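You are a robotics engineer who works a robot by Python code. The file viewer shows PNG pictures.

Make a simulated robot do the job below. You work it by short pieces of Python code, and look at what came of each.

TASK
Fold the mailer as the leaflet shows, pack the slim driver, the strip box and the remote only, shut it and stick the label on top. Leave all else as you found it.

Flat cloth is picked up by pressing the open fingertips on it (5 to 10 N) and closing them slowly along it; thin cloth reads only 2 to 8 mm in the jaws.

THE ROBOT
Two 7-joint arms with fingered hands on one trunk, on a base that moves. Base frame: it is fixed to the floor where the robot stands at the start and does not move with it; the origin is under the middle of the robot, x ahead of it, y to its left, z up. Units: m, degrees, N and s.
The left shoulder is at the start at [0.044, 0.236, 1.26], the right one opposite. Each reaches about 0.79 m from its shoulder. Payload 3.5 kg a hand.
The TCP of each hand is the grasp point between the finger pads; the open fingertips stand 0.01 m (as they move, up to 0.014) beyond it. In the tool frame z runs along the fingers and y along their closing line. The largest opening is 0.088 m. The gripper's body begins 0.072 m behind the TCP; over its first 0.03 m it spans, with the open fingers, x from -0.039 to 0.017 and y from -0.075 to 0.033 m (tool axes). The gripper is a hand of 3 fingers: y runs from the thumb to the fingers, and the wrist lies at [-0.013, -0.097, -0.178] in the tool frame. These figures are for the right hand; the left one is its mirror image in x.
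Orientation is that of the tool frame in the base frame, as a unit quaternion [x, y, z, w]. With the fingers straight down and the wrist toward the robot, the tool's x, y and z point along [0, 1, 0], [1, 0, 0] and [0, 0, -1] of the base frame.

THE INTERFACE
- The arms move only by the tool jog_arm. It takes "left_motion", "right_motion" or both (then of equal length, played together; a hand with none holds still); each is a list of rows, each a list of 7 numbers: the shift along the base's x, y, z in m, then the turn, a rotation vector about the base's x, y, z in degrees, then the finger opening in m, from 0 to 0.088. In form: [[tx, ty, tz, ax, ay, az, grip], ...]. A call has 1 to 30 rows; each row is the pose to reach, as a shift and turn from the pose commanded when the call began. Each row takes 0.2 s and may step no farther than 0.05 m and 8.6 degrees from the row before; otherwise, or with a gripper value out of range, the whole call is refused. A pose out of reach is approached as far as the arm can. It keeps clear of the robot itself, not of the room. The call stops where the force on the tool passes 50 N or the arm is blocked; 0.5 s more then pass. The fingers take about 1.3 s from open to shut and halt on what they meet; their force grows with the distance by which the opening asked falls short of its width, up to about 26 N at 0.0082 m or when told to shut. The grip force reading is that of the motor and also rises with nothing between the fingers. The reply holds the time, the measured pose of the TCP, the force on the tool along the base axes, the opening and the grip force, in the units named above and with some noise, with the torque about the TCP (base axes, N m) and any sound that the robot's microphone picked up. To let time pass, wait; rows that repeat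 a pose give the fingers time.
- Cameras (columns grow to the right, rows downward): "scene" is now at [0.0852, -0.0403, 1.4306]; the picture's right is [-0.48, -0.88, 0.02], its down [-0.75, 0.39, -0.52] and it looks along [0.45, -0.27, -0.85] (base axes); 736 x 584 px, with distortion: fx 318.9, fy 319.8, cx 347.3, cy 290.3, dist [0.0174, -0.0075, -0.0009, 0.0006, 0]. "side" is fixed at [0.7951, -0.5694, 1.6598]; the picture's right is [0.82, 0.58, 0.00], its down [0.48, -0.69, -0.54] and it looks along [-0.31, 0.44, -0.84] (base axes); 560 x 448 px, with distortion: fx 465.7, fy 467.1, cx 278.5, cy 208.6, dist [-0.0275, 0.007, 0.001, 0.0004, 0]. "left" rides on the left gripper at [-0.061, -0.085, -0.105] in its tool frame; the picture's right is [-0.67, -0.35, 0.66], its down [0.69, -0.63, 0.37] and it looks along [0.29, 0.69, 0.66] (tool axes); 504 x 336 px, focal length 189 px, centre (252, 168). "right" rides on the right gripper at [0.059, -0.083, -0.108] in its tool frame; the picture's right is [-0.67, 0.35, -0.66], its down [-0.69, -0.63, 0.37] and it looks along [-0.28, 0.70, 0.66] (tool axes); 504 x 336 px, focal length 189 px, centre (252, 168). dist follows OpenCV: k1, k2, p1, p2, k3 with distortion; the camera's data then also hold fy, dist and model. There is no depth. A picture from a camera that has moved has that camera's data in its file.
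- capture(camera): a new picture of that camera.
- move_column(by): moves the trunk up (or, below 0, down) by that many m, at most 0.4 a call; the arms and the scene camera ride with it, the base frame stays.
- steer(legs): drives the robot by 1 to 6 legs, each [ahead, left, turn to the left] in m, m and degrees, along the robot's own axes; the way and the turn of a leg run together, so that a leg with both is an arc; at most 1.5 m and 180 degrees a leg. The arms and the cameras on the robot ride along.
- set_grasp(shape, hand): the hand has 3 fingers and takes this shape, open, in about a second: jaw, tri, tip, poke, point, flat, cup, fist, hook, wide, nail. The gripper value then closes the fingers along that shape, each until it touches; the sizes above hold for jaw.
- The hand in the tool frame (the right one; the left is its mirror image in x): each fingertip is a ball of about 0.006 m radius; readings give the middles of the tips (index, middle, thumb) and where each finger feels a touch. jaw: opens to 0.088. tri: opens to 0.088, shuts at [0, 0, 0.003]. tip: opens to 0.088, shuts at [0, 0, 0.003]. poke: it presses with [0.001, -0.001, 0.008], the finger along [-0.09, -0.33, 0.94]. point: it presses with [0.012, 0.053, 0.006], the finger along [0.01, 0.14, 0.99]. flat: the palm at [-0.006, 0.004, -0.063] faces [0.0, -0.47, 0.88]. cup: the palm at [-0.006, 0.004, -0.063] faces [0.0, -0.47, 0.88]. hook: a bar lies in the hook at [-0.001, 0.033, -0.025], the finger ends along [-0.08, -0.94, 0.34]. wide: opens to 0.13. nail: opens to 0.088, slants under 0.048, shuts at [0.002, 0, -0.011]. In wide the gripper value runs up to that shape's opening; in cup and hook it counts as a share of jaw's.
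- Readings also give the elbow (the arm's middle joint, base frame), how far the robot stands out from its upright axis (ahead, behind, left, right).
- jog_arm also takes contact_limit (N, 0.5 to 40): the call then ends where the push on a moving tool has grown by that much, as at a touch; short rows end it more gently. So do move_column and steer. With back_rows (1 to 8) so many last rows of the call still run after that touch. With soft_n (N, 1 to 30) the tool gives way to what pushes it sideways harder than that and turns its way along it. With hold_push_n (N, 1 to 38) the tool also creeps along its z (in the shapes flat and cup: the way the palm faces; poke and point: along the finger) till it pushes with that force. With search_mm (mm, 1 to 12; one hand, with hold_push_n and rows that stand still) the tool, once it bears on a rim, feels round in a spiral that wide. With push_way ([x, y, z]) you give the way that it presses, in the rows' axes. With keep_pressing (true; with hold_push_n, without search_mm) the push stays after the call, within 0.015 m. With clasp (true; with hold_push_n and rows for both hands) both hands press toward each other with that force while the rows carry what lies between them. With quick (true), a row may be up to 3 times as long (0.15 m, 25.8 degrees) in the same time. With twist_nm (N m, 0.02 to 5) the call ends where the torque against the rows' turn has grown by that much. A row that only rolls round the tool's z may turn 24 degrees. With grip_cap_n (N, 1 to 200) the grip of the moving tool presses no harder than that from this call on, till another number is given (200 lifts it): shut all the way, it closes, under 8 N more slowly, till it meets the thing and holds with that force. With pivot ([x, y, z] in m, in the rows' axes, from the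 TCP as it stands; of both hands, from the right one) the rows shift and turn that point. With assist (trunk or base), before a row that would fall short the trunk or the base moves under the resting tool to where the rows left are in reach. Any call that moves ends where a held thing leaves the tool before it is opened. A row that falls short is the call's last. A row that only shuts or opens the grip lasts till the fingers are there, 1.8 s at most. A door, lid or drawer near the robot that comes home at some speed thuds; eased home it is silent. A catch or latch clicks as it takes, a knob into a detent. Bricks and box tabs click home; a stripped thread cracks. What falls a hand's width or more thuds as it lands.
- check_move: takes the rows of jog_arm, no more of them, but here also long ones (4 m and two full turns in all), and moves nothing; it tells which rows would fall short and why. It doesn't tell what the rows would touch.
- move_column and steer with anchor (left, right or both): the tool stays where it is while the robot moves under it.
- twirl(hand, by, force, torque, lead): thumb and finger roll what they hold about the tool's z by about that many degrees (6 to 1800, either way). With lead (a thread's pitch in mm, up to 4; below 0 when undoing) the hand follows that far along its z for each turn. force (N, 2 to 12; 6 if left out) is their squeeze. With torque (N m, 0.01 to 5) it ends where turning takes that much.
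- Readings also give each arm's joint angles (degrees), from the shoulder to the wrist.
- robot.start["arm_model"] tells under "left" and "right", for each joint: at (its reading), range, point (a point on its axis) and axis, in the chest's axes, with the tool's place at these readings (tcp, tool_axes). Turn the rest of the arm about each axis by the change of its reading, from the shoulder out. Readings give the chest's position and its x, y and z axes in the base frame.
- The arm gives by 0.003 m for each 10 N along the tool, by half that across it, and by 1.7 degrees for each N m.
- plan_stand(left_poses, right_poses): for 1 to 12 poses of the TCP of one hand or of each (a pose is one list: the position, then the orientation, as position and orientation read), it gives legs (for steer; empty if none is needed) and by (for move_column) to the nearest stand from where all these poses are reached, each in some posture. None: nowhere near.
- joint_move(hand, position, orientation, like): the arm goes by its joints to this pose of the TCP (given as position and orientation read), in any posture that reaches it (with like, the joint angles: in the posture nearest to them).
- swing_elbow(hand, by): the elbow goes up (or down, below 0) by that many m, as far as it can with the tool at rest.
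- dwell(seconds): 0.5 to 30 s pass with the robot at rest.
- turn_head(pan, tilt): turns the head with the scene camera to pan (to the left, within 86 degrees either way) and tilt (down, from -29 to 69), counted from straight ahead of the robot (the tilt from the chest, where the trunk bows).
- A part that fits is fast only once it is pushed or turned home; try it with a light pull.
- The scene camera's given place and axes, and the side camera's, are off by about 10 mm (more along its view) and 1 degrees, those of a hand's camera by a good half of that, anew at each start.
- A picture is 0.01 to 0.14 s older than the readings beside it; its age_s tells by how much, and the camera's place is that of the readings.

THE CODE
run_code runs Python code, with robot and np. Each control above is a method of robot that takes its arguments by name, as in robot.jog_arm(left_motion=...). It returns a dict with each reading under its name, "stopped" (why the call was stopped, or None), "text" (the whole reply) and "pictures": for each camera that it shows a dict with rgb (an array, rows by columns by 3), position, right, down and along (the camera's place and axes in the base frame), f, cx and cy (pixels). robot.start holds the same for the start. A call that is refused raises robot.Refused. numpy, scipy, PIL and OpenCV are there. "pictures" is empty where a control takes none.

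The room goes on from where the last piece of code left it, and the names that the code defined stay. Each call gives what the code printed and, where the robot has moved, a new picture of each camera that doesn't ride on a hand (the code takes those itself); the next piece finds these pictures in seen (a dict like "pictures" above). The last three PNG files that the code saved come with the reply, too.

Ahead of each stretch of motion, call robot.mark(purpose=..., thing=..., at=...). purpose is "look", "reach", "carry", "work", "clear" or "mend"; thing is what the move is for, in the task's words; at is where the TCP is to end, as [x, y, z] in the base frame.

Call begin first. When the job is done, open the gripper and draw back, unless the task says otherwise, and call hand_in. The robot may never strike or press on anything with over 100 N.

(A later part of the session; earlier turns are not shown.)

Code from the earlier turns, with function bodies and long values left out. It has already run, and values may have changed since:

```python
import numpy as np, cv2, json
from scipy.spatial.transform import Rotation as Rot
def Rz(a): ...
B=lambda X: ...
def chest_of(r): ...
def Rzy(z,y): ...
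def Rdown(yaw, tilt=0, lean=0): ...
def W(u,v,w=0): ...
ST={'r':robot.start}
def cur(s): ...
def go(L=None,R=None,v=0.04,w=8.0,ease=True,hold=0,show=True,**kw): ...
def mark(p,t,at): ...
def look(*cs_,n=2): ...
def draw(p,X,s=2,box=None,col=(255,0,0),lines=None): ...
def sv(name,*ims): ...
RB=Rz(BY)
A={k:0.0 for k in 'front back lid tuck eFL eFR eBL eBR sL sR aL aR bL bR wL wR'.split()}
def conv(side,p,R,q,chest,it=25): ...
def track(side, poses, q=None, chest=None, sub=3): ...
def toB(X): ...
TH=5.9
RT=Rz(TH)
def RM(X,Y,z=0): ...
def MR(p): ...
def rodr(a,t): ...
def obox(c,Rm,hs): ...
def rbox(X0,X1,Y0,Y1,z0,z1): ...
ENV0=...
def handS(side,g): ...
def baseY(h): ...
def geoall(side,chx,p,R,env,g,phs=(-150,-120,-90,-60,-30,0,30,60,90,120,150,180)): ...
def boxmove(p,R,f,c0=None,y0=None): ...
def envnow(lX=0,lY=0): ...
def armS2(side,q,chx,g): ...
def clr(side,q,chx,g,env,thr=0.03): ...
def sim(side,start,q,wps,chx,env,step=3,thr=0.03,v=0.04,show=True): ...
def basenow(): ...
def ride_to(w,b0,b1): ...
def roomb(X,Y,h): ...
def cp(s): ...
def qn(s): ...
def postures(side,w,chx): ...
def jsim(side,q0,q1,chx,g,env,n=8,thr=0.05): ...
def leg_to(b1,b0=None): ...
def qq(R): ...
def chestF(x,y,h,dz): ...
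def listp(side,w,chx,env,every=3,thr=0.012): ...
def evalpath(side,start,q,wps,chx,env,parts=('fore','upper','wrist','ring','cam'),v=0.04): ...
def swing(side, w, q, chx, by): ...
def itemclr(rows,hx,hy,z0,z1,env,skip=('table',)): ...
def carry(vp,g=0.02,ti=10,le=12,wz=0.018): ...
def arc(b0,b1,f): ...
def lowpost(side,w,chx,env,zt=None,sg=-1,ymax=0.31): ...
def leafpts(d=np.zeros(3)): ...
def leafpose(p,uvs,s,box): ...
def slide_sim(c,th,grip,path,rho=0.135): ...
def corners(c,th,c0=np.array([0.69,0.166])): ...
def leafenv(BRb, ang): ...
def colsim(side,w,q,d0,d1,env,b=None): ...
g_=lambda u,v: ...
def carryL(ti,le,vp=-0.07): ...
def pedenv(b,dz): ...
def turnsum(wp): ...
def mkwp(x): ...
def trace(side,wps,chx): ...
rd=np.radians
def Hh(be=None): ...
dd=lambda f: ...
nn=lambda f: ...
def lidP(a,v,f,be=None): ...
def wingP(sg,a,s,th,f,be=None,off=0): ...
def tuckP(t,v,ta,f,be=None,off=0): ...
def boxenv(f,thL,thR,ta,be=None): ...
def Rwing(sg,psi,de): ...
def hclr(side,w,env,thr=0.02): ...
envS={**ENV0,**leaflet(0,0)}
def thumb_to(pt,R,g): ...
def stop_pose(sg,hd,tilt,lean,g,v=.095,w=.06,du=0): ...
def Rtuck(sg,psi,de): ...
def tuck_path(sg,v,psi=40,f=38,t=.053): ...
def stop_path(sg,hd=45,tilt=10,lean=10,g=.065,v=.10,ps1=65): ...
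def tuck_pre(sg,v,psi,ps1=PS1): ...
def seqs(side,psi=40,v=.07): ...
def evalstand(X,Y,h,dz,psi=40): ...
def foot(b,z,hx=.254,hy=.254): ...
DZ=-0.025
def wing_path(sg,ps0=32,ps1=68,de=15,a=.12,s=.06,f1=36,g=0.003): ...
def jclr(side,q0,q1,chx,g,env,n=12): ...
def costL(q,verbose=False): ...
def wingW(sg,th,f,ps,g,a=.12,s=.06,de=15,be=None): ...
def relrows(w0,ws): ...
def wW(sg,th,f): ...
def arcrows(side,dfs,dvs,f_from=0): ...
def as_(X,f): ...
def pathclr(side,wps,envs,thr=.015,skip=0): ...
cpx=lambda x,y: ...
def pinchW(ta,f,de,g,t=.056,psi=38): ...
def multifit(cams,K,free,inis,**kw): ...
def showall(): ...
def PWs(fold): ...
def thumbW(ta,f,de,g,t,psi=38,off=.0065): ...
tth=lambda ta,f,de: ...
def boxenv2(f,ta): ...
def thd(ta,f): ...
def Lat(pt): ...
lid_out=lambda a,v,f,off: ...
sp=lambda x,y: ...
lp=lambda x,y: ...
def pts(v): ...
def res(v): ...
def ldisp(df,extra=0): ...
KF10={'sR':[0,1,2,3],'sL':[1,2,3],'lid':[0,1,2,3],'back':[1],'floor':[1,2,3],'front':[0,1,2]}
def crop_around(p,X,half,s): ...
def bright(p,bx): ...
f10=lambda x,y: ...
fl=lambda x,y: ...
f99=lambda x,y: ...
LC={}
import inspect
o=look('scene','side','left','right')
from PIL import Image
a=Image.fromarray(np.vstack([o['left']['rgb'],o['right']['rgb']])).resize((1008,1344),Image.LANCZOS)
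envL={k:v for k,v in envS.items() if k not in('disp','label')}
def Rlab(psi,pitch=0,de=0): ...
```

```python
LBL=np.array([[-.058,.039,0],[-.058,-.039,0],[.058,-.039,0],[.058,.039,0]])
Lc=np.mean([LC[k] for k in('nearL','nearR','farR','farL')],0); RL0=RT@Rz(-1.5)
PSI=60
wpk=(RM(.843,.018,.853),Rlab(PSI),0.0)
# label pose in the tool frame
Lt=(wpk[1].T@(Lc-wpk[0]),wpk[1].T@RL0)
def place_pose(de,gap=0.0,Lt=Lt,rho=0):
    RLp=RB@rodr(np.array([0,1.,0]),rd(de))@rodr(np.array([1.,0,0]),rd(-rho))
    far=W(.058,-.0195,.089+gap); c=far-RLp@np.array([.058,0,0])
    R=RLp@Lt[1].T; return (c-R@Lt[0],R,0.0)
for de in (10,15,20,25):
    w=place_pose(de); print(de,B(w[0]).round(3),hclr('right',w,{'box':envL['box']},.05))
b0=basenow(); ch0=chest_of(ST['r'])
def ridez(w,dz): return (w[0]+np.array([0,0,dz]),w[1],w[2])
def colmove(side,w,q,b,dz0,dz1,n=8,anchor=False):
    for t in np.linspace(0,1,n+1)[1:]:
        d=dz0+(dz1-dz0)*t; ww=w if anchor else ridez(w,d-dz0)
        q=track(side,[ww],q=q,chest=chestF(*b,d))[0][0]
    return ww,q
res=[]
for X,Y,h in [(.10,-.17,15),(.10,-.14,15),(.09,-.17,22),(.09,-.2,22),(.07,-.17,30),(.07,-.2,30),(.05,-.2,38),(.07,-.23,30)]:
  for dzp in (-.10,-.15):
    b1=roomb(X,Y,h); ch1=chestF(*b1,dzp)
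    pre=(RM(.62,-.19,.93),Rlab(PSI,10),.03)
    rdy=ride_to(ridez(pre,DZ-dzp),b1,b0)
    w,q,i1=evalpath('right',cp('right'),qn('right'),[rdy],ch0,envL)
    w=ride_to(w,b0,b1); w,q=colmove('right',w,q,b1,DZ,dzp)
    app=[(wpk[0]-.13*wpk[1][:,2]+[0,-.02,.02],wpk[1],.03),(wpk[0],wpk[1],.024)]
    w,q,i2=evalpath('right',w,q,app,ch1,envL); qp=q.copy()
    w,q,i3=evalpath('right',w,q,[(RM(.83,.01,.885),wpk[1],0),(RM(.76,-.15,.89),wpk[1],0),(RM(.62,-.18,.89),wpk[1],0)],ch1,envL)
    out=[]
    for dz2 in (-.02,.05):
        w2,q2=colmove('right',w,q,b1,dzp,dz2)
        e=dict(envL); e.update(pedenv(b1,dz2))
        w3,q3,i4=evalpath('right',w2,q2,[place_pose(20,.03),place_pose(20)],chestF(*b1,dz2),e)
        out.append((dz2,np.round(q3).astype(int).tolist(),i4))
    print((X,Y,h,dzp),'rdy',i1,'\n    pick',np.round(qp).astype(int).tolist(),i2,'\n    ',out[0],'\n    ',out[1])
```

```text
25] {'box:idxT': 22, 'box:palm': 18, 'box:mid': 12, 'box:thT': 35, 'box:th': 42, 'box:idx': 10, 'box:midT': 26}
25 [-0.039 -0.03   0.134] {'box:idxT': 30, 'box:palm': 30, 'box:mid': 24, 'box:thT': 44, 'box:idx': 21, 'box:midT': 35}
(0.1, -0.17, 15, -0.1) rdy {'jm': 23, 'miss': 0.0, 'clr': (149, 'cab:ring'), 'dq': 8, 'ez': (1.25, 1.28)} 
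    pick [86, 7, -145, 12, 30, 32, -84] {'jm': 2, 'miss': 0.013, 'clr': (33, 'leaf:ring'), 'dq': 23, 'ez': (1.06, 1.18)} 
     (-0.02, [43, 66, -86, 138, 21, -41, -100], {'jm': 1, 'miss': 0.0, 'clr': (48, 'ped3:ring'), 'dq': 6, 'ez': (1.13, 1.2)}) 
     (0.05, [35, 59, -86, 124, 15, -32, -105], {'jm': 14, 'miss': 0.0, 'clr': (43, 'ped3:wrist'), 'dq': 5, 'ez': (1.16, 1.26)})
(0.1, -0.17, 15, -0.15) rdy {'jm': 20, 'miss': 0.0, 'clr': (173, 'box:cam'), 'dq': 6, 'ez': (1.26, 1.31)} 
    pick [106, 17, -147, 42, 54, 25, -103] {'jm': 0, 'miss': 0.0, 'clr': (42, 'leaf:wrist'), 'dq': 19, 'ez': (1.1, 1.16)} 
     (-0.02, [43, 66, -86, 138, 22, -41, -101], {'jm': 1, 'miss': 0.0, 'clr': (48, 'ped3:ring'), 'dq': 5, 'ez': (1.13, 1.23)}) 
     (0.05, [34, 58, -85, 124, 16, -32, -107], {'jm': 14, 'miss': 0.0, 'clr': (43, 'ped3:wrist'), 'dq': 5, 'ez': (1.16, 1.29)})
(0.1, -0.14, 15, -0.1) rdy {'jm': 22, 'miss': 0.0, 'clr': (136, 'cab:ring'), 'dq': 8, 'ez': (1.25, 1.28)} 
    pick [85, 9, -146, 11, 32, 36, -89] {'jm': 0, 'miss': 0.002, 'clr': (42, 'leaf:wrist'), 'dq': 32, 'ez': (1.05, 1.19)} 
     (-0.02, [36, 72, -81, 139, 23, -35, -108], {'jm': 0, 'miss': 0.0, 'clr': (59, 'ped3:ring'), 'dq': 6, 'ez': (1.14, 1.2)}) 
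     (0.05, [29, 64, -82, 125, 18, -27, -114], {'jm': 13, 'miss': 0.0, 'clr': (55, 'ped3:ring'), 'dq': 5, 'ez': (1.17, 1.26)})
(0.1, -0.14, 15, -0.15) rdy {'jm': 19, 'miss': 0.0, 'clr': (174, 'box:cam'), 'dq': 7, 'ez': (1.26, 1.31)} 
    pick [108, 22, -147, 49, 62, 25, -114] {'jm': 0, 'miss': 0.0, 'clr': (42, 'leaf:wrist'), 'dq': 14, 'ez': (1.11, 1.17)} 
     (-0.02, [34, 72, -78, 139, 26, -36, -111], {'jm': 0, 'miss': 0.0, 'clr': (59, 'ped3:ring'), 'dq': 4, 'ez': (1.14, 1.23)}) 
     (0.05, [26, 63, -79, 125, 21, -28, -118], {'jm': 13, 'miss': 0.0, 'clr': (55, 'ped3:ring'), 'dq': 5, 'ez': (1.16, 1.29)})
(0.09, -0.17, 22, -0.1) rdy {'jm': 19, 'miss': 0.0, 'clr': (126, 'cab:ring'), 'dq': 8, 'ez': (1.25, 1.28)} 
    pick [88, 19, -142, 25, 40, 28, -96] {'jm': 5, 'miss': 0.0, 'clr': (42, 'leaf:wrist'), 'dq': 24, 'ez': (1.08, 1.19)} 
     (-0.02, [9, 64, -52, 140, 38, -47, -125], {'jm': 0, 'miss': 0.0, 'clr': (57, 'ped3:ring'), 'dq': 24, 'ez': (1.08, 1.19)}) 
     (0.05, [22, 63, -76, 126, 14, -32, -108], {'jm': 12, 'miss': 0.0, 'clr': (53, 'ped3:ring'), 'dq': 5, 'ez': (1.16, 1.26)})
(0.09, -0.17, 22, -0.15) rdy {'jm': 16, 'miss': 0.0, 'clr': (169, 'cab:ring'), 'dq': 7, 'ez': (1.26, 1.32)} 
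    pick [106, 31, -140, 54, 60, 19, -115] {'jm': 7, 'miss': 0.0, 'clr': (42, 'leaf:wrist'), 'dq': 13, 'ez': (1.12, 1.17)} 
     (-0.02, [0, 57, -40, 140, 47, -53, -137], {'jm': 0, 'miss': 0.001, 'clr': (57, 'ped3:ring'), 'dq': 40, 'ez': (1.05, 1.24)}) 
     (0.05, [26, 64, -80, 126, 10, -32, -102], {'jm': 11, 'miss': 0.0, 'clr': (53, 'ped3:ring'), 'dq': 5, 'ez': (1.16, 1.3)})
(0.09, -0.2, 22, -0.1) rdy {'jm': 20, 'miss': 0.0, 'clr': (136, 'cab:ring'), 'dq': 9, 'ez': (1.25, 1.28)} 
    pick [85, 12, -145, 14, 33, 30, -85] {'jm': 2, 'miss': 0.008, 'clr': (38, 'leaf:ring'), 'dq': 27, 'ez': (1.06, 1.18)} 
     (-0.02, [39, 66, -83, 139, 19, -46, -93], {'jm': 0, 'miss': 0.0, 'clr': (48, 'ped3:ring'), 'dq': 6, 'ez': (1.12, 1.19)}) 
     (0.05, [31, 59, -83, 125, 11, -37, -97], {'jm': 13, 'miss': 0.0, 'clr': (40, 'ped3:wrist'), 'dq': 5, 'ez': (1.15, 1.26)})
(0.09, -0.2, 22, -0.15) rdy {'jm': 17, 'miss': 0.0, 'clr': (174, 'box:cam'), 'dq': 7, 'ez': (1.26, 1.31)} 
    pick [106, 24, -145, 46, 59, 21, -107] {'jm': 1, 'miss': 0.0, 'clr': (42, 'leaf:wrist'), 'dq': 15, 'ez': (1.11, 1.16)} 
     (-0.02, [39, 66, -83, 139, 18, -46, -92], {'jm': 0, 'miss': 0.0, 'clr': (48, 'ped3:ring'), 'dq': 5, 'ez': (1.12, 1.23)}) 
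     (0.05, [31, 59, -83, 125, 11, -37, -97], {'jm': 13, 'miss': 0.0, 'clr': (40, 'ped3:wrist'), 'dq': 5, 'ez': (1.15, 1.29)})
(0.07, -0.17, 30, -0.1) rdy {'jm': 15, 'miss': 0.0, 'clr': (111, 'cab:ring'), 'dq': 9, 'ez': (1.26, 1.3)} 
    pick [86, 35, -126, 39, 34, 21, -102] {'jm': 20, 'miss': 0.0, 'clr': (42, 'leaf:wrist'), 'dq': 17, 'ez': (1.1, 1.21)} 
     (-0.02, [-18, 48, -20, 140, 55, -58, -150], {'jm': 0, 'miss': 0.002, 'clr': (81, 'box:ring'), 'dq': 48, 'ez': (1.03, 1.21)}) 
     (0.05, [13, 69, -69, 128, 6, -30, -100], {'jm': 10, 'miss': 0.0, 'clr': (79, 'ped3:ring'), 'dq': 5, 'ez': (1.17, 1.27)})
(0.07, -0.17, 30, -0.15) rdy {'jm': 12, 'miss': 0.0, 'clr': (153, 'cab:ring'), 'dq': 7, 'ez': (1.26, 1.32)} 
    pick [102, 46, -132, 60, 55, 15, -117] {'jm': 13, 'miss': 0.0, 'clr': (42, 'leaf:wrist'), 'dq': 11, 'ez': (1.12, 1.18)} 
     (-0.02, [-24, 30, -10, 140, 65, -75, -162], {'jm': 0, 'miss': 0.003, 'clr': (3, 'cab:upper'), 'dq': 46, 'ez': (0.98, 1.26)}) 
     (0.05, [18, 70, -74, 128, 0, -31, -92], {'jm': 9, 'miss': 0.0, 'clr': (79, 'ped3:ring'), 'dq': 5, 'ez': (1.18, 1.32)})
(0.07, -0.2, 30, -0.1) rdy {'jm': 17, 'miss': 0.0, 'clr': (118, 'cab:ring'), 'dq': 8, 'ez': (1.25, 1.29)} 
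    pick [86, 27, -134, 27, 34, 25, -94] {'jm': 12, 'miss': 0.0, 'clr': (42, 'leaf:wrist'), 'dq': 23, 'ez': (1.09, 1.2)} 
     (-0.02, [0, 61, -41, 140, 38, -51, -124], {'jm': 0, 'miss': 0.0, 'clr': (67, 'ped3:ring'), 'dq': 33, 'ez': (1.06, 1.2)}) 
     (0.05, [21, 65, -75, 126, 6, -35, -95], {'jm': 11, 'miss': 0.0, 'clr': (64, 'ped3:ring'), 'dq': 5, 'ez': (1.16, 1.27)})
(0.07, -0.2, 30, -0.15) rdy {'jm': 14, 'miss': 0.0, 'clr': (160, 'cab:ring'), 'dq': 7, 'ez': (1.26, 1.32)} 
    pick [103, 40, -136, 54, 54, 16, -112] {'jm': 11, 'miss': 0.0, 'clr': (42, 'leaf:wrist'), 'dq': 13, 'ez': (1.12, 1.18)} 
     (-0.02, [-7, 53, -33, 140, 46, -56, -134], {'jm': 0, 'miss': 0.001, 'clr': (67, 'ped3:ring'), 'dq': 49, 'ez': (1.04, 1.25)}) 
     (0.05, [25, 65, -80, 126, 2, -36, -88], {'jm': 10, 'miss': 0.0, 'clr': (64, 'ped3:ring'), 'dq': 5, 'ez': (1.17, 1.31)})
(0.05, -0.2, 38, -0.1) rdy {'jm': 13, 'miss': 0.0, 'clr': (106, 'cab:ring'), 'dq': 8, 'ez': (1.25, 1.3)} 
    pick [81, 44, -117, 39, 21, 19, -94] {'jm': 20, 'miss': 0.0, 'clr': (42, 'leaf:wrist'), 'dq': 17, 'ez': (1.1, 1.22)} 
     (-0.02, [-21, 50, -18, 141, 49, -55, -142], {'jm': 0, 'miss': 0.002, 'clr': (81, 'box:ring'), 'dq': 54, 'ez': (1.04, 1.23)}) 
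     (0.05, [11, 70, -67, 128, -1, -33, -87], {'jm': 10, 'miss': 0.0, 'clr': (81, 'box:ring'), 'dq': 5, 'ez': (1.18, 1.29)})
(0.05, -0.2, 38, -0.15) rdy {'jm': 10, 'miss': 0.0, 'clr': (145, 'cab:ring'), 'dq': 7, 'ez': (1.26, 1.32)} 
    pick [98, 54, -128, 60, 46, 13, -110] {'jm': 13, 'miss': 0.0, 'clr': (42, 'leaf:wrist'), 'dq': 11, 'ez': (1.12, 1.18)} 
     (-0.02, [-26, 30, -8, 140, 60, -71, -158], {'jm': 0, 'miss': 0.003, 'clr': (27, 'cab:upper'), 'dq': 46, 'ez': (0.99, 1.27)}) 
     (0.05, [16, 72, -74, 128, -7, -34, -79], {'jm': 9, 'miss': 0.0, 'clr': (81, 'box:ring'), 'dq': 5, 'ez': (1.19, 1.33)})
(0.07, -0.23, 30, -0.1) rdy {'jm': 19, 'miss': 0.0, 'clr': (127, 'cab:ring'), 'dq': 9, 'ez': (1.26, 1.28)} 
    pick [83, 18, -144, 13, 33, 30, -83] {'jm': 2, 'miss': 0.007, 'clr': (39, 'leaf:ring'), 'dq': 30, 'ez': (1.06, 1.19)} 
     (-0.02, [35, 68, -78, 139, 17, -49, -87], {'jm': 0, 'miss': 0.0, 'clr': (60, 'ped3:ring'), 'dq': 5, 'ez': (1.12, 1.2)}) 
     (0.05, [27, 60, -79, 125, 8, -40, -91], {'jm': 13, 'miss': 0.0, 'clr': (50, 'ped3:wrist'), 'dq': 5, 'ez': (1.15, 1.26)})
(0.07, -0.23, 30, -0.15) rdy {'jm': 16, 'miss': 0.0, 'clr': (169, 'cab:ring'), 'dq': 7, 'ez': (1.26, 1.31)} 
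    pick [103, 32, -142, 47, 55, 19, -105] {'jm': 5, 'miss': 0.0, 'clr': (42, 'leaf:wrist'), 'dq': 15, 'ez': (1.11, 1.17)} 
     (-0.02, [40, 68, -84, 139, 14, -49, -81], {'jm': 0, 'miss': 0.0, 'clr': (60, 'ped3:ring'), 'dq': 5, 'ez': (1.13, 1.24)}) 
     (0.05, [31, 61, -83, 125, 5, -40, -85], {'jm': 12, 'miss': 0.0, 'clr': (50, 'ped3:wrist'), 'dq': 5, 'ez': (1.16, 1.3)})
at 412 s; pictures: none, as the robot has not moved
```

```python
def hh(wl,wr):
    nl,cl,rl=handS('left',wl[2]); nr,cr,rr=handS('right',wr[2])
    D=np.linalg.norm((wl[0]+cl@wl[1].T)[:,None]-(wr[0]+cr@wr[1].T)[None],axis=2)-rl[:,None]-rr[None]
    i,j=np.unravel_index(D.argmin(),D.shape); return int(D.min()*1000),nl[i],nr[j]
def steersim(side,w,q,b0,b1,dz,env,n=10,anchor=True):
    m={}
    for t in np.linspace(0,1,n+1)[1:]:
        b=arc(b0,b1,t); ch=chestF(*b,dz); ww=w if anchor else ride_to(w,b0,b)
        q=track(side,[ww],q=q,chest=ch)[0][0]
        o_,pts=clr(side,q,ch,w[2],env,.12)
        for k,v in o_.items(): kk=k.split(':')[0]; m[kk]=min(v,m.get(kk,999))
    return ww,q,m
b1=roomb(.07,-.18,30); dzp=-.13; dz2=.06
wpl=place_pose(20)
e2=dict(envL); e2.update(pedenv(b1,dz2))
for yaw,tilt,lean in [(-25,20,-35),(-25,10,-20),(-40,10,-20),(-40,20,-10),(-55,10,0),(-55,15,-15),(-70,10,10),(-40,0,-10),(-25,0,-25)]:
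    Rl=Rdown(yaw+TH,tilt,lean)
    park=(W(-.0,.08,.24),Rl,.0)
    w0=cp('left')
    w,q,i1=evalpath('left',w0,qn('left'),[(w0[0]+[0,0,.06],w0[1],.05),park],ch0,envL)
    w,q,m=steersim('left',w,q,b0,b1,DZ,envL)
    q_s=q.copy()
    w,q=colmove('left',w,q,b1,DZ,dzp); o1,pts=clr('left',q,chestF(*b1,dzp),0,envL,.12); q_c=q.copy()
    w,q=colmove('left',w,q,b1,dzp,dz2)
    pin=(W(.04,-.005,.093),Rl,0)
    w,q,i2=evalpath('left',w,q,[(pin[0]+[0,0,.04],Rl,0),pin],chestF(*b1,dz2),e2)
    print((yaw,tilt,lean),'park',i1,'\n   steer',np.round(q_s).astype(int).tolist(),m,'\n   col',np.round(q_c).astype(int).tolist(),o1,'\n   pin',np.round(q).astype(int).tolist(),i2,hh(pin,wpl))
```

```text
(-25, 20, -35) park {'jm': 32, 'miss': 0.0, 'clr': (85, 'wallL:upper'), 'dq': 5, 'ez': (1.22, 1.28)} 
   steer [97, 42, -107, 105, 62, 11, 57] {'wallL': 80} 
   col [91, 47, -93, 113, 65, -5, 55] {'wallL:upper': 41, 'box:midT': 34} 
   pin [71, 0, -121, 48, 50, 33, 57] {'jm': 23, 'miss': 0.0, 'clr': (38, 'box:ring'), 'dq': 11, 'ez': (1.18, 1.34)} (65, 'th', 'idxT')
(-25, 10, -20) park {'jm': 32, 'miss': 0.0, 'clr': (80, 'wallL:upper'), 'dq': 15, 'ez': (1.22, 1.28)} 
   steer [93, 41, -93, 110, 72, -26, 62] {'wallL': 79} 
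   col [95, 44, -87, 117, 66, -34, 71] {'wallL:upper': 55, 'box:midT': 34} 
   pin [70, 5, -105, 62, 59, -6, 51] {'jm': 27, 'miss': 0.0, 'clr': (70, 'box:ring'), 'dq': 8, 'ez': (1.19, 1.33)} (57, 'thB', 'thT')
(-40, 10, -20) park {'jm': 5, 'miss': 0.0, 'clr': (87, 'wallL:upper'), 'dq': 10, 'ez': (1.22, 1.36)} 
   steer [118, 31, -124, 100, 40, 18, 80] {} 
   col [123, 36, -120, 109, 43, 9, 80] {'box:midT': 34} 
   pin [82, -5, -130, 48, 35, 26, 76] {'jm': 16, 'miss': 0.0, 'clr': (70, 'box:ring'), 'dq': 10, 'ez': (1.22, 1.42)} (65, 'th', 'thT')
(-40, 20, -10) park {'jm': 32, 'miss': 0.0, 'clr': (76, 'wallL:upper'), 'dq': 12, 'ez': (1.22, 1.27)} 
   steer [89, 43, -91, 110, 68, -17, 41] {'wallL': 69} 
   col [89, 45, -84, 118, 62, -28, 49] {'wallL:upper': 45, 'box:thT': 34} 
   pin [69, 5, -107, 61, 56, 6, 30] {'jm': 28, 'miss': 0.0, 'clr': (62, 'box:ring'), 'dq': 8, 'ez': (1.18, 1.31)} (57, 'thB', 'thT')
(-55, 10, 0) park {'jm': 6, 'miss': 0.0, 'clr': (87, 'wallL:upper'), 'dq': 8, 'ez': (1.22, 1.37)} 
   steer [120, 31, -121, 105, 41, 7, 66] {} 
   col [125, 36, -118, 113, 43, -2, 67] {'box:thT': 35} 
   pin [84, -3, -124, 57, 35, 10, 58] {'jm': 20, 'miss': 0.0, 'clr': (82, 'box:cam'), 'dq': 8, 'ez': (1.24, 1.43)} (57, 'thB', 'thT')
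(-55, 15, -15) park {'jm': 9, 'miss': 0.0, 'clr': (88, 'wallL:upper'), 'dq': 8, 'ez': (1.22, 1.35)} 
   steer [115, 31, -123, 95, 26, 30, 73] {} 
   col [122, 35, -121, 104, 29, 22, 74] {'box:thT': 34} 
   pin [78, -8, -130, 36, 19, 42, 69] {'jm': 15, 'miss': 0.0, 'clr': (67, 'box:ring'), 'dq': 13, 'ez': (1.2, 1.4)} (70, 'th', 'idxT')
(-70, 10, 10) park {'jm': 8, 'miss': 0.0, 'clr': (88, 'wallL:upper'), 'dq': 6, 'ez': (1.22, 1.37)} 
   steer [119, 32, -120, 105, 30, 10, 57] {} 
   col [125, 36, -118, 112, 33, 3, 59] {'box:thT': 35} 
   pin [83, -2, -123, 57, 25, 14, 49] {'jm': 20, 'miss': 0.0, 'clr': (70, 'box:cam'), 'dq': 8, 'ez': (1.23, 1.42)} (55, 'thB', 'thT')
(-40, 0, -10) park {'jm': 0, 'miss': 0.0, 'clr': (88, 'wallL:upper'), 'dq': 39, 'ez': (1.22, 1.39)} 
   steer [127, 25, -126, 101, 10, 10, 120] {} 
   col [136, 28, -126, 109, 12, 5, 123] {'box:midT': 34} 
   pin [89, -8, -131, 53, 6, 12, 115] {'jm': 14, 'miss': 0.0, 'clr': (90, 'box:ring'), 'dq': 9, 'ez': (1.25, 1.45)} (60, 'thB', 'thT')
(-25, 0, -25) park {'jm': 0, 'miss': 0.0, 'clr': (87, 'wallL:upper'), 'dq': 23, 'ez': (1.22, 1.38)} 
   steer [123, 28, -127, 102, 40, 11, 105] {} 
   col [129, 33, -123, 110, 42, 3, 106] {'box:midT': 32} 
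   pin [86, -6, -132, 52, 36, 15, 101] {'jm': 15, 'miss': 0.0, 'clr': (77, 'box:ring'), 'dq': 9, 'ez': (1.24, 1.44)} (63, 'th', 'thT')
at 412 s; pictures: none, as the robot has not moved
```

```python
w0=cp('left'); pL,RLc=cur('left')
w1=(pL+RB@np.array([0,.004,.055]),RLc,.06)
mark('clear','mailer lid',w1[0])
r=go(L=[w1],v=.012)
print(r['text'][-300:])
o=look('scene','side','left','right')
cams=[o['scene'],o['side'],o['left'],o['right']]
multifit(cams,KF10,['lid'],[dict(lid=180-A['back']-f,tuck=90+f) for f in(-3,0,3,7)],rng=3)
showall()
```

```text
t 413.9 stopped: None
  l p [0.4257 0.0371 0.9224] box [-0.0282  0.1315  0.1399] F [0.1, 0.1, -0.1] M [-0.01, -0.01, 0.0] w 0.0596 gf 0.1 
     q [75.6, 72.7, -114.9, 92.0, 49.6, 34.1, 51.5] el [0.1765, 0.2824, 1.2348]
  r p [ 0.3365 -0.1087  0.9407] box [-0.1351 -0.0019  0.1582] F [0.0, -0.1, 0.9] M [0.03, -0.02, 0.0] w 0.0448 gf 0.1 
     q [92.2, 29.2, -99.5, 97.7, 102.7, -38.4, -128.6] el [0.2344, -0.4672, 1.2409]
  > left joints allow a turn about the tool's z of: [360.0, -20.0]
  > stops so far: 2
 left (down, up): [-0.301, 0.154]
robot x, y, heading: [-0.0957, -0.1706, -4.8]
stands out: [0.56, 0.259, 0.552, 0.328]
chest position: [-0.0998, -0.17, 1.2241]
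chest axes: [[0.9945, -0.0796, -0.0674], [0.0797, 0.9968, -0.0013], [0.0673, -0.0041, 0.9977]]
head pan, tilt: [12.1, 47.1]
stops so far: 2
edgefit cen [ 0.4697 -0.0896  0.7825] yaw 7.02 {'lid': 92.6} n 650 med 0.32 phi -2.8
[[-0.0043  0.108   0.1515]
 [ 0.0051  0.1167  0.1449]
 [-0.0561  0.1466  0.1252]] [[-0.1468 -0.0055  0.1326]
 [-0.155   0.0054  0.1384]
 [-0.1145  0.0004  0.179 ]]
at 414 s; pictures: scene, side, a.png, b.png
```

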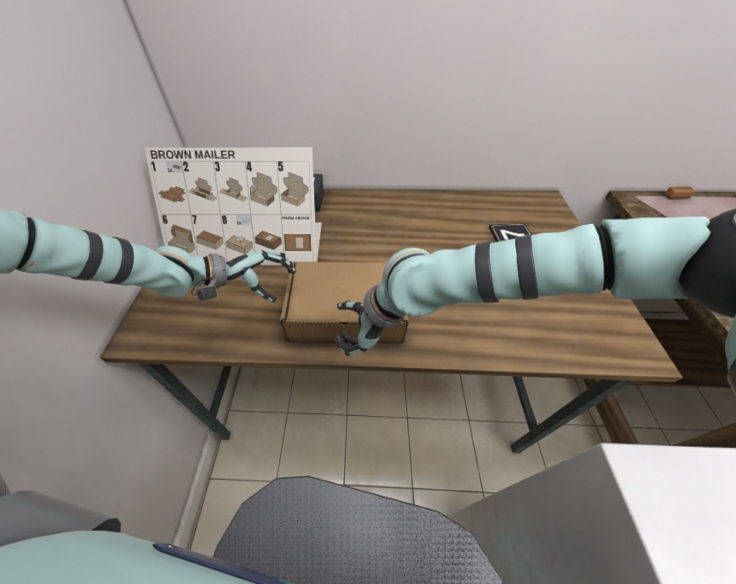

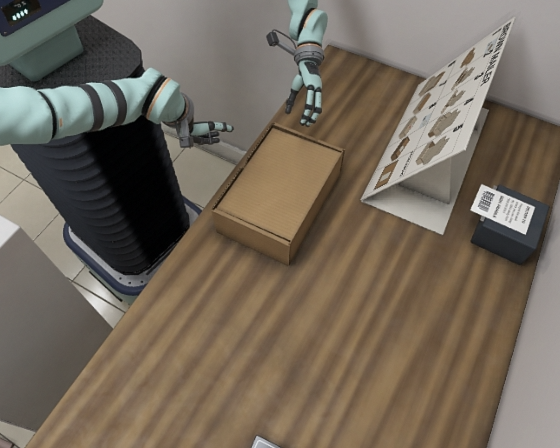

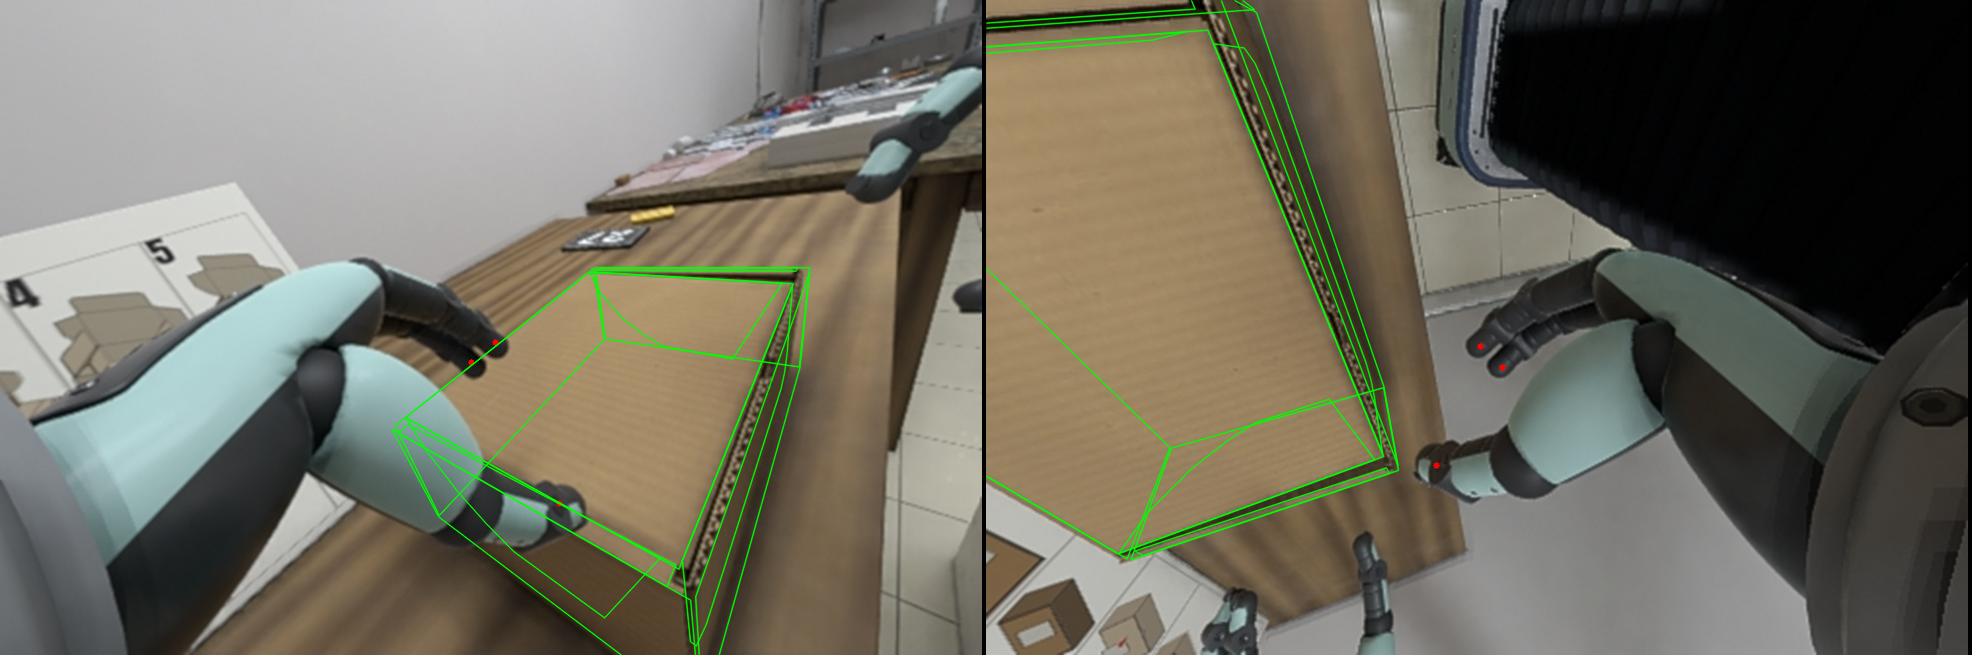

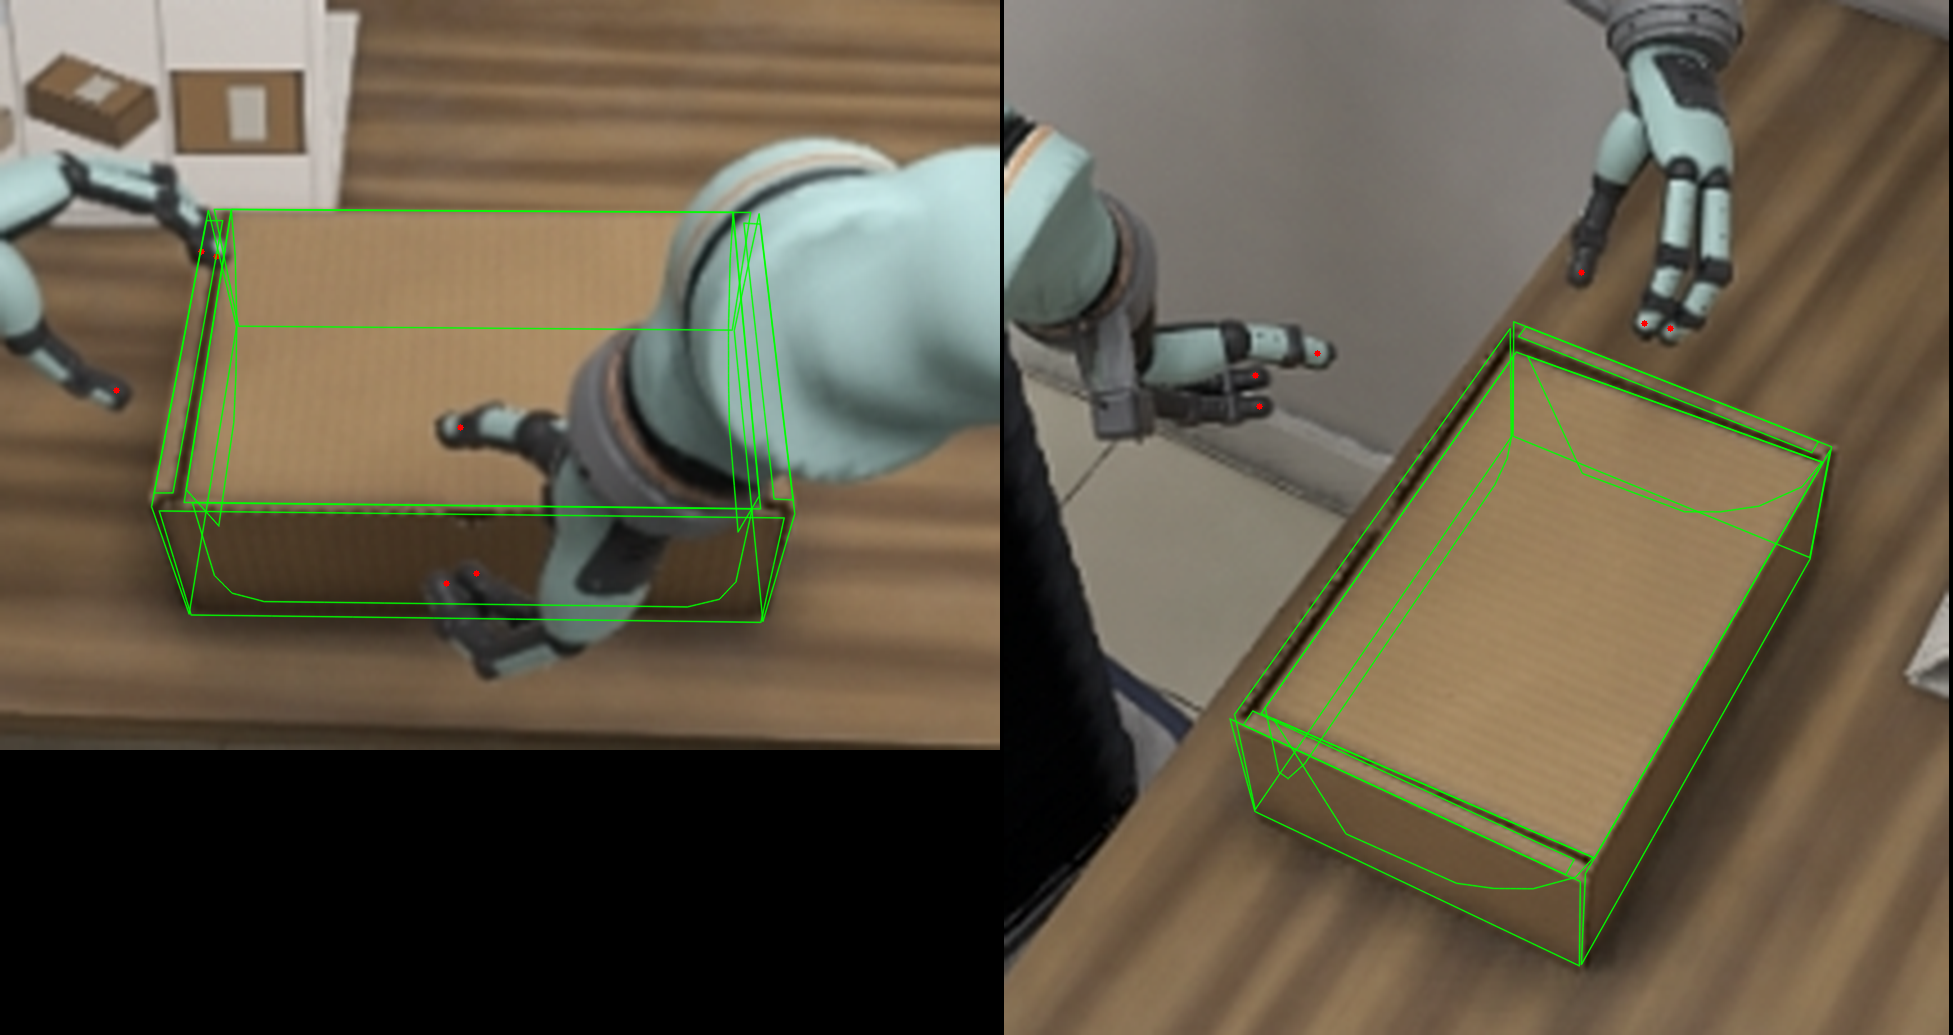

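```python
X=W(-.088,0,.085)
sv('a.png',draw(o['right'],None,8,crop_around(o['right'],X,50,8)),draw(o['scene'],None,13,crop_around(o['scene'],X,30,8)))
sv('b.png',draw(o['scene'],None,11,(150,145,330,265)))
envL['box']=obox(W(0,0,.045),RB,[.0895,.1345,.045])
ch0=chest_of(ST['r']); b0=basenow()
for ori,vv,zz in [((-25,10,-20),.04,.25),((-30,12,-20),.04,.25),((-25,15,-25),.04,.25),((-25,10,-20),.0,.25)]:
    Rl=Rdown(ori[0]+TH,*ori[1:]); park=(W(.02,vv,zz),Rl,.0); w0=cp('left')
    w,q,i1=evalpath('left',w0,qn('left'),[park],ch0,envL); qa=q.copy()
    w,q,m=steersim('left',w,q,b0,b1,DZ,envL); q_s=q.copy()
    w,q=colmove('left',w,q,b1,DZ,dzp); o1,pts=clr('left',q,chestF(*b1,dzp),0,envL,.12); q_c=q.copy(); wl=w
    w,q=colmove('left',w,q,b1,dzp,dz2); o2,pts=clr('left',q,chestF(*b1,dz2),0,envL,.12)
    pin=(W(.04,-.005,.093),Rl,0)
    w,q,i2=evalpath('left',w,q,[(pin[0]+[0,0,.04],Rl,0),pin],chestF(*b1,dz2),e2)
    pre=(RM(.62,-.19,.93),Rlab(PSI,10),.03)
    print(ori,'park',np.round(qa).astype(int).tolist(),i1,'\n   steer',np.round(q_s).astype(int).tolist(),m,'\n   col',np.round(q_c).astype(int).tolist(),o1,o2,hh(wl,pre),'\n   pin',np.round(q).astype(int).tolist(),i2,hh(pin,wpl))
rdy=ride_to(ridez(pre,DZ-dzp),b1,b0); print(MR(rdy[0]))
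w,q=sim('right',cp('right'),qn('right'),[rdy],ch0,envL,3,.08)
print(steersim('right',w,q,b0,b1,DZ,envL,anchor=False)[2], leg_to(b1))
```

```text
(-25, 10, -20) park [87, 69, -94, 101, 74, -25, 67] {'jm': 33, 'miss': 0.0, 'clr': (85, 'wallL:upper'), 'dq': 14, 'ez': (1.25, 1.28)} 
   steer [95, 34, -90, 105, 73, -29, 66] {'wallL': 109} 
   col [98, 36, -86, 112, 67, -37, 75] {'wallL:upper': 86, 'box:midT': 44} {'wallL:upper': 120} (136, 'mid', 'midT') 
   pin [70, 5, -105, 62, 58, -6, 52] {'jm': 28, 'miss': 0.0, 'clr': (70, 'box:ring'), 'dq': 8, 'ez': (1.19, 1.33)} (57, 'thB', 'thT')
(-30, 12, -20) park [102, 66, -117, 99, 72, -6, 64] {'jm': 29, 'miss': 0.0, 'clr': (86, 'wallL:upper'), 'dq': 9, 'ez': (1.25, 1.32)} 
   steer [107, 32, -105, 103, 70, -9, 63] {} 
   col [106, 37, -96, 110, 64, -22, 72] {'wallL:upper': 95, 'box:midT': 45} {} (135, 'mid', 'midT') 
   pin [76, 2, -117, 59, 58, 8, 53] {'jm': 25, 'miss': 0.0, 'clr': (67, 'box:ring'), 'dq': 9, 'ez': (1.21, 1.37)} (59, 'thB', 'thT')
(-25, 15, -25) park [76, 70, -82, 101, 70, -20, 63] {'jm': 34, 'miss': 0.0, 'clr': (84, 'wallL:upper'), 'dq': 14, 'ez': (1.24, 1.26)} 
   steer [86, 35, -84, 105, 72, -26, 59] {'wallL': 92} 
   col [88, 37, -79, 112, 65, -35, 68] {'wallL:upper': 71, 'box:midT': 44} {'wallL:upper': 103} (137, 'mid', 'midT') 
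   pin [71, 5, -111, 59, 63, 9, 44] {'jm': 27, 'miss': 0.0, 'clr': (58, 'box:ring'), 'dq': 9, 'ez': (1.19, 1.29)} (59, 'thB', 'thT')
(-25, 10, -20) park [80, 63, -82, 99, 72, -35, 71] {'jm': 35, 'miss': 0.0, 'clr': (87, 'wallL:upper'), 'dq': 19, 'ez': (1.23, 1.25)} 
   steer [89, 27, -82, 103, 71, -40, 70] {} 
   col [93, 29, -79, 110, 66, -47, 78] {'wallL:upper': 111, 'box:midT': 44} {} (105, 'idx', 'palm') 
   pin [69, 5, -103, 62, 63, -7, 45] {'jm': 28, 'miss': 0.0, 'clr': (70, 'box:ring'), 'dq': 7, 'ez': (1.18, 1.29)} (57, 'thB', 'thT')
[ 0.2977 -0.5261  1.035 ]
 2 [ 0.32 -0.26  0.97] [94, 50, -105, 117, 79, -36, -112] el [ 0.14 -0.58  1.28]  {}
 5 [ 0.31 -0.37  1.  ] [91, 72, -106, 128, 65, -36, -111] el [ 0.06 -0.65  1.29]  {}
 8 [ 0.3  -0.49  1.03] [89, 91, -108, 130, 57, -28, -122] el [-0.04 -0.69  1.31]  {}
 9 [ 0.3  -0.53  1.04] [89, 97, -109, 129, 56, -24, -126] el [-0.07 -0.69  1.31]  {}
{} [0.18053960159217064, -0.051564041501947905, 40.699999999999996]
at 414 s; pictures: a.png, b.png
```

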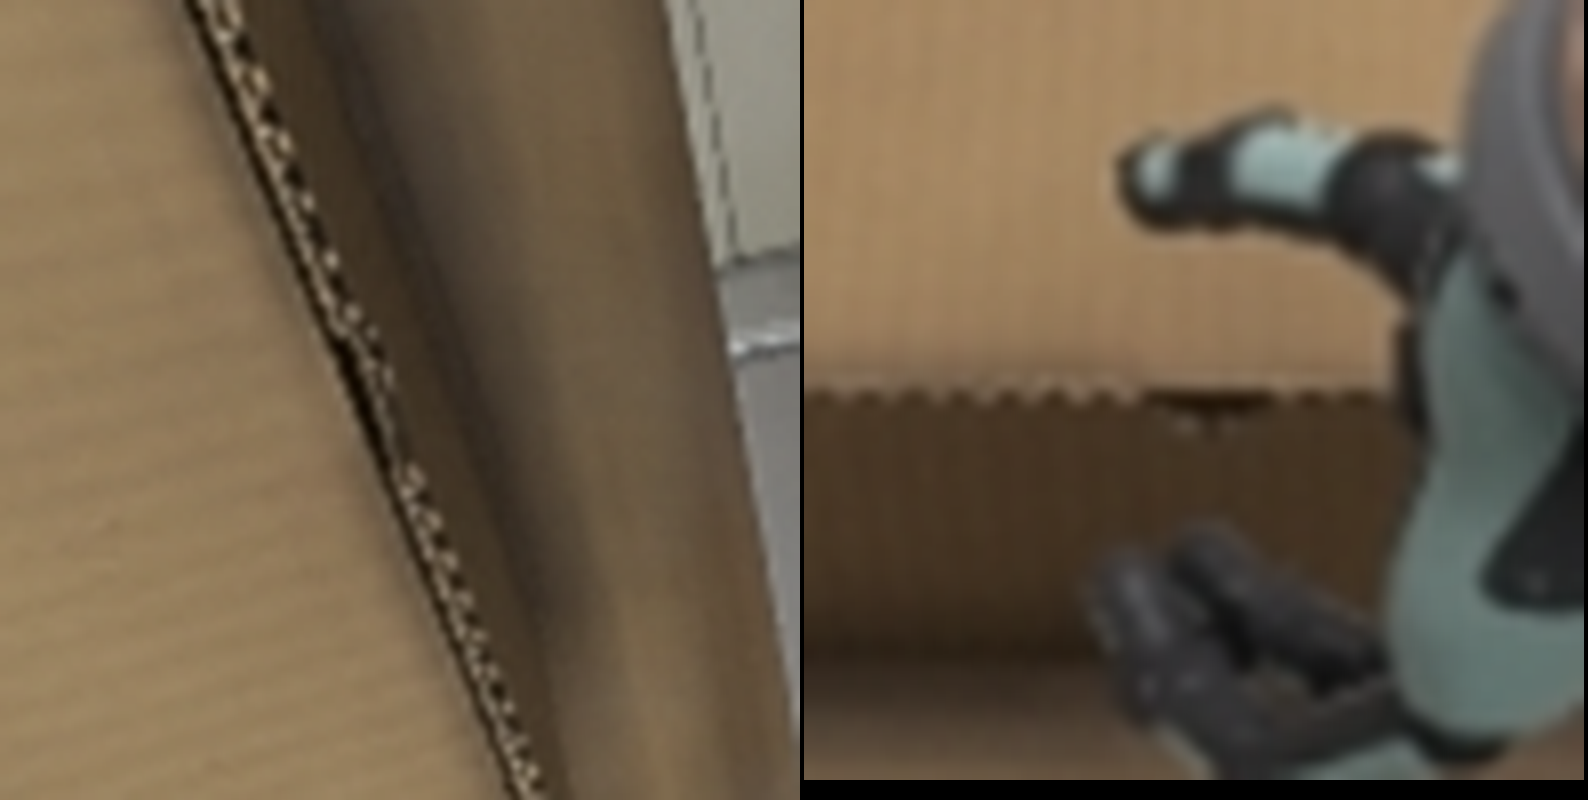

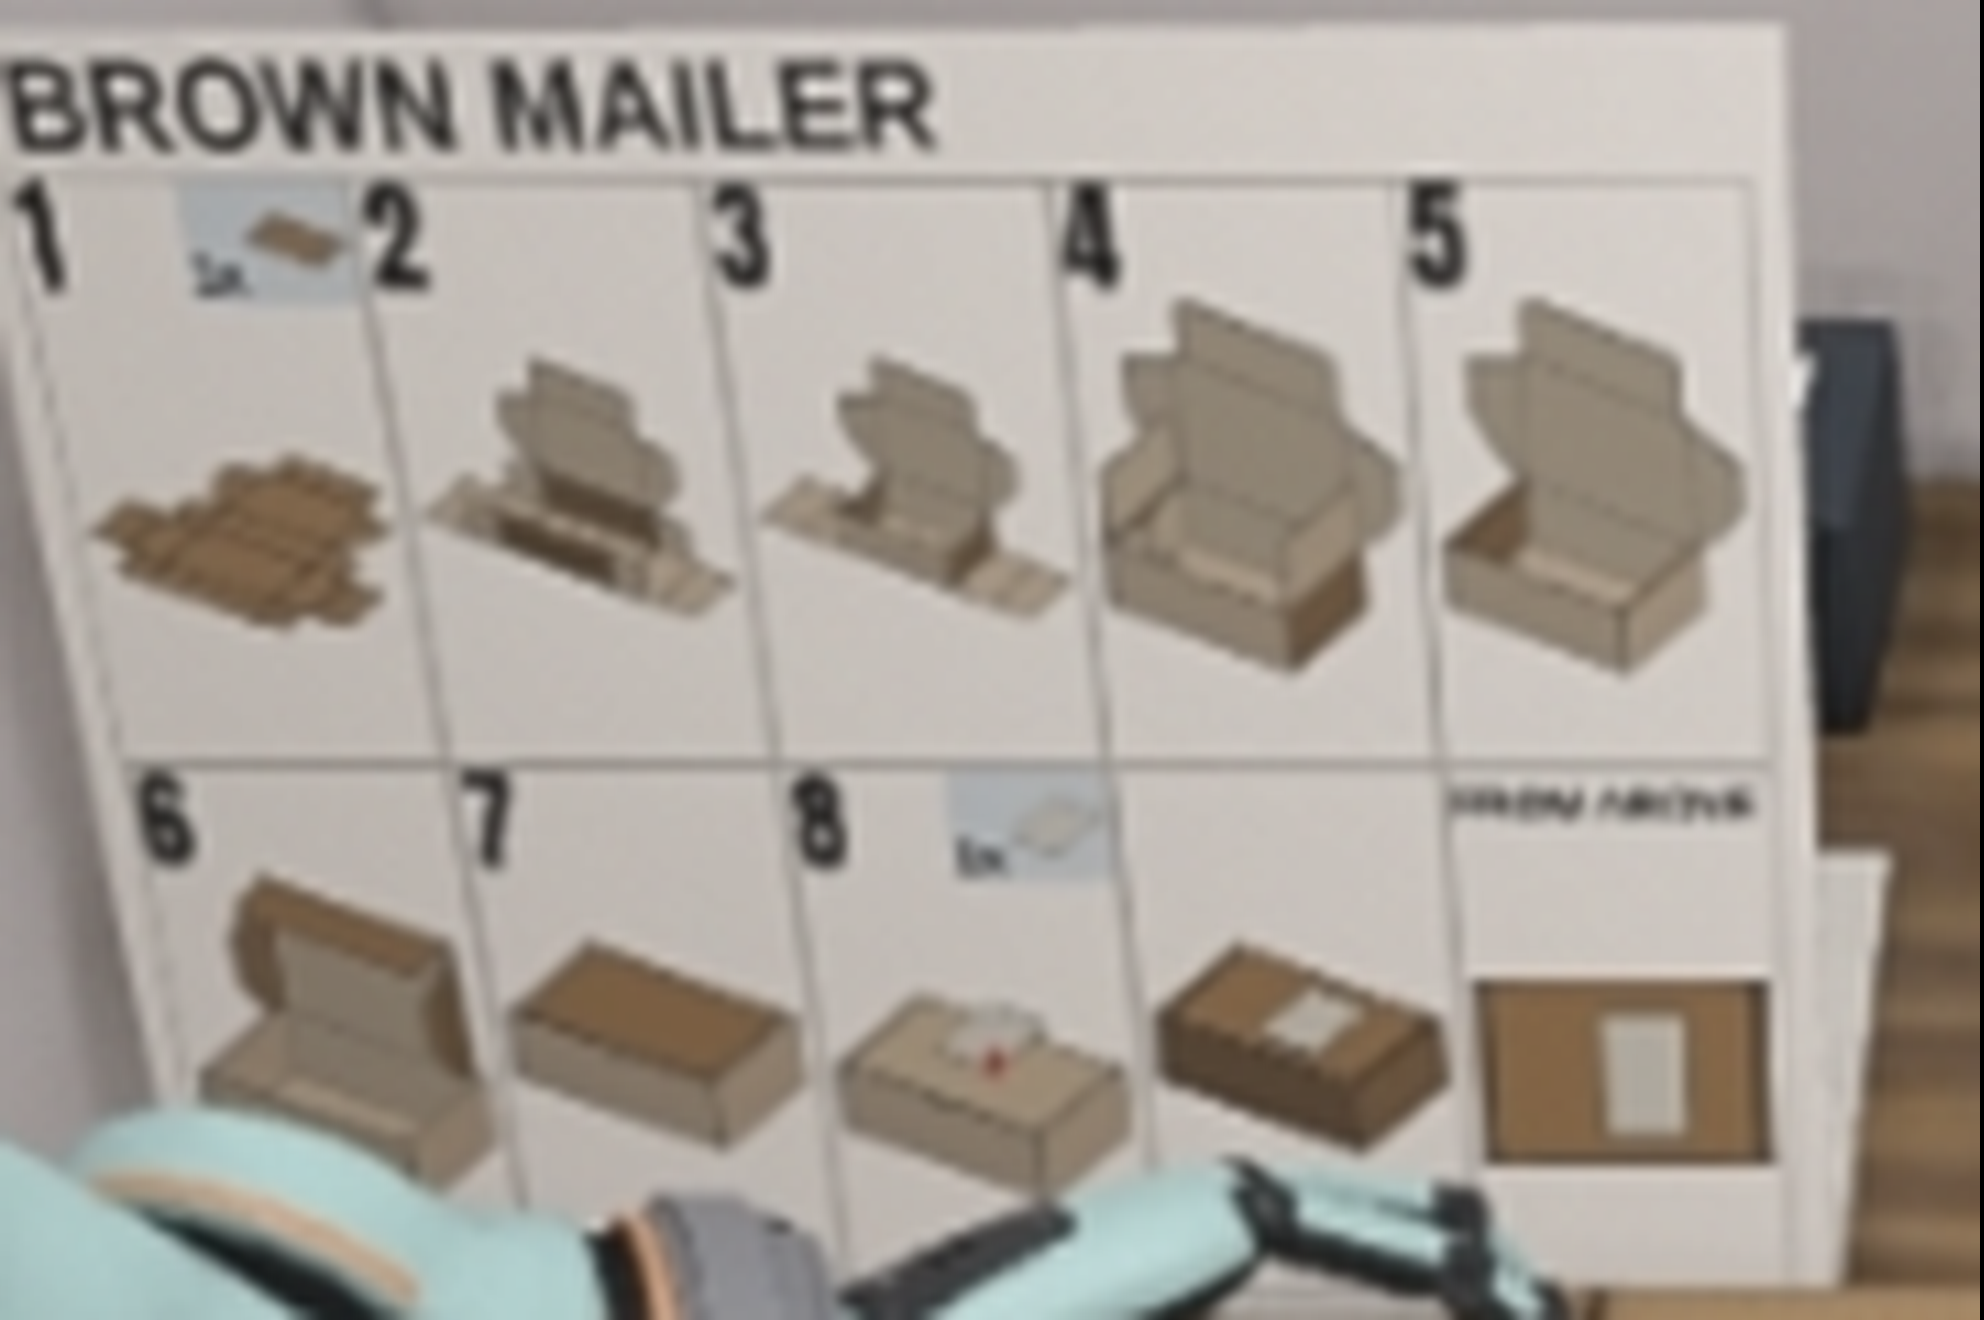

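```python
Rl=Rdown(-30+TH,12,-20); park=(W(.02,.03,.25),Rl,.003)
pre=(RM(.62,-.18,.93),Rlab(PSI,8),.03)
rdy=ride_to(ridez(pre,DZ-dzp),b1,b0)
mark('reach','label',wpk[0])
r=go(L=[park],R=[rdy],v=.04)
print('elbows',MR(np.array(r['left_elbow'])),MR(np.array(r['right_elbow'])))
w,q,m=steersim('left',cp('left'),qn('left'),basenow(),b1,DZ,envL); print(np.round(q),m)
w,q=colmove('left',w,q,b1,DZ,dzp); print(clr('left',q,chestF(*b1,dzp),0,envL,.12)[0])
print(steersim('right',cp('right'),qn('right'),basenow(),b1,DZ,envL,anchor=False)[2])
```

```text
t 417.2 stopped: None
  l p [ 0.485  -0.0587  1.032 ] box [0.019  0.0288 0.2495] F [-0.2, -0.3, -1.4] M [0.02, 0.02, -0.02] w 0.0024 gf 0.0 
     q [101.6, 65.1, -115.9, 98.5, 69.4, -6.5, 67.3] el [0.2153, 0.2233, 1.3241]
  r p [ 0.3567 -0.4843  1.0335] box [-0.1604 -0.3779  0.251 ] F [0.6, -0.1, 0.2] M [0.01, 0.01, 0.0] w 0.031 gf 0.1 
     q [83.3, 95.0, -103.3, 129.0, 48.2, -25.0, -118.4] el [0.0076, -0.6988, 1.3012]
  > left joints allow a turn about the tool's z of: [0.0, -130.0]
  > right joints allow a turn about the tool's z of: [10.0, -210.0]
  > stops so far: 2
elbows [0.2371 0.2    1.3241] [-0.0643 -0.6959  1.3012]
[ 106.   31. -103.  103.   67.  -12.   68.] {}
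{'wallL:upper': 101, 'box:midT': 44}
{}
at 417 s; pictures: scene, side
```

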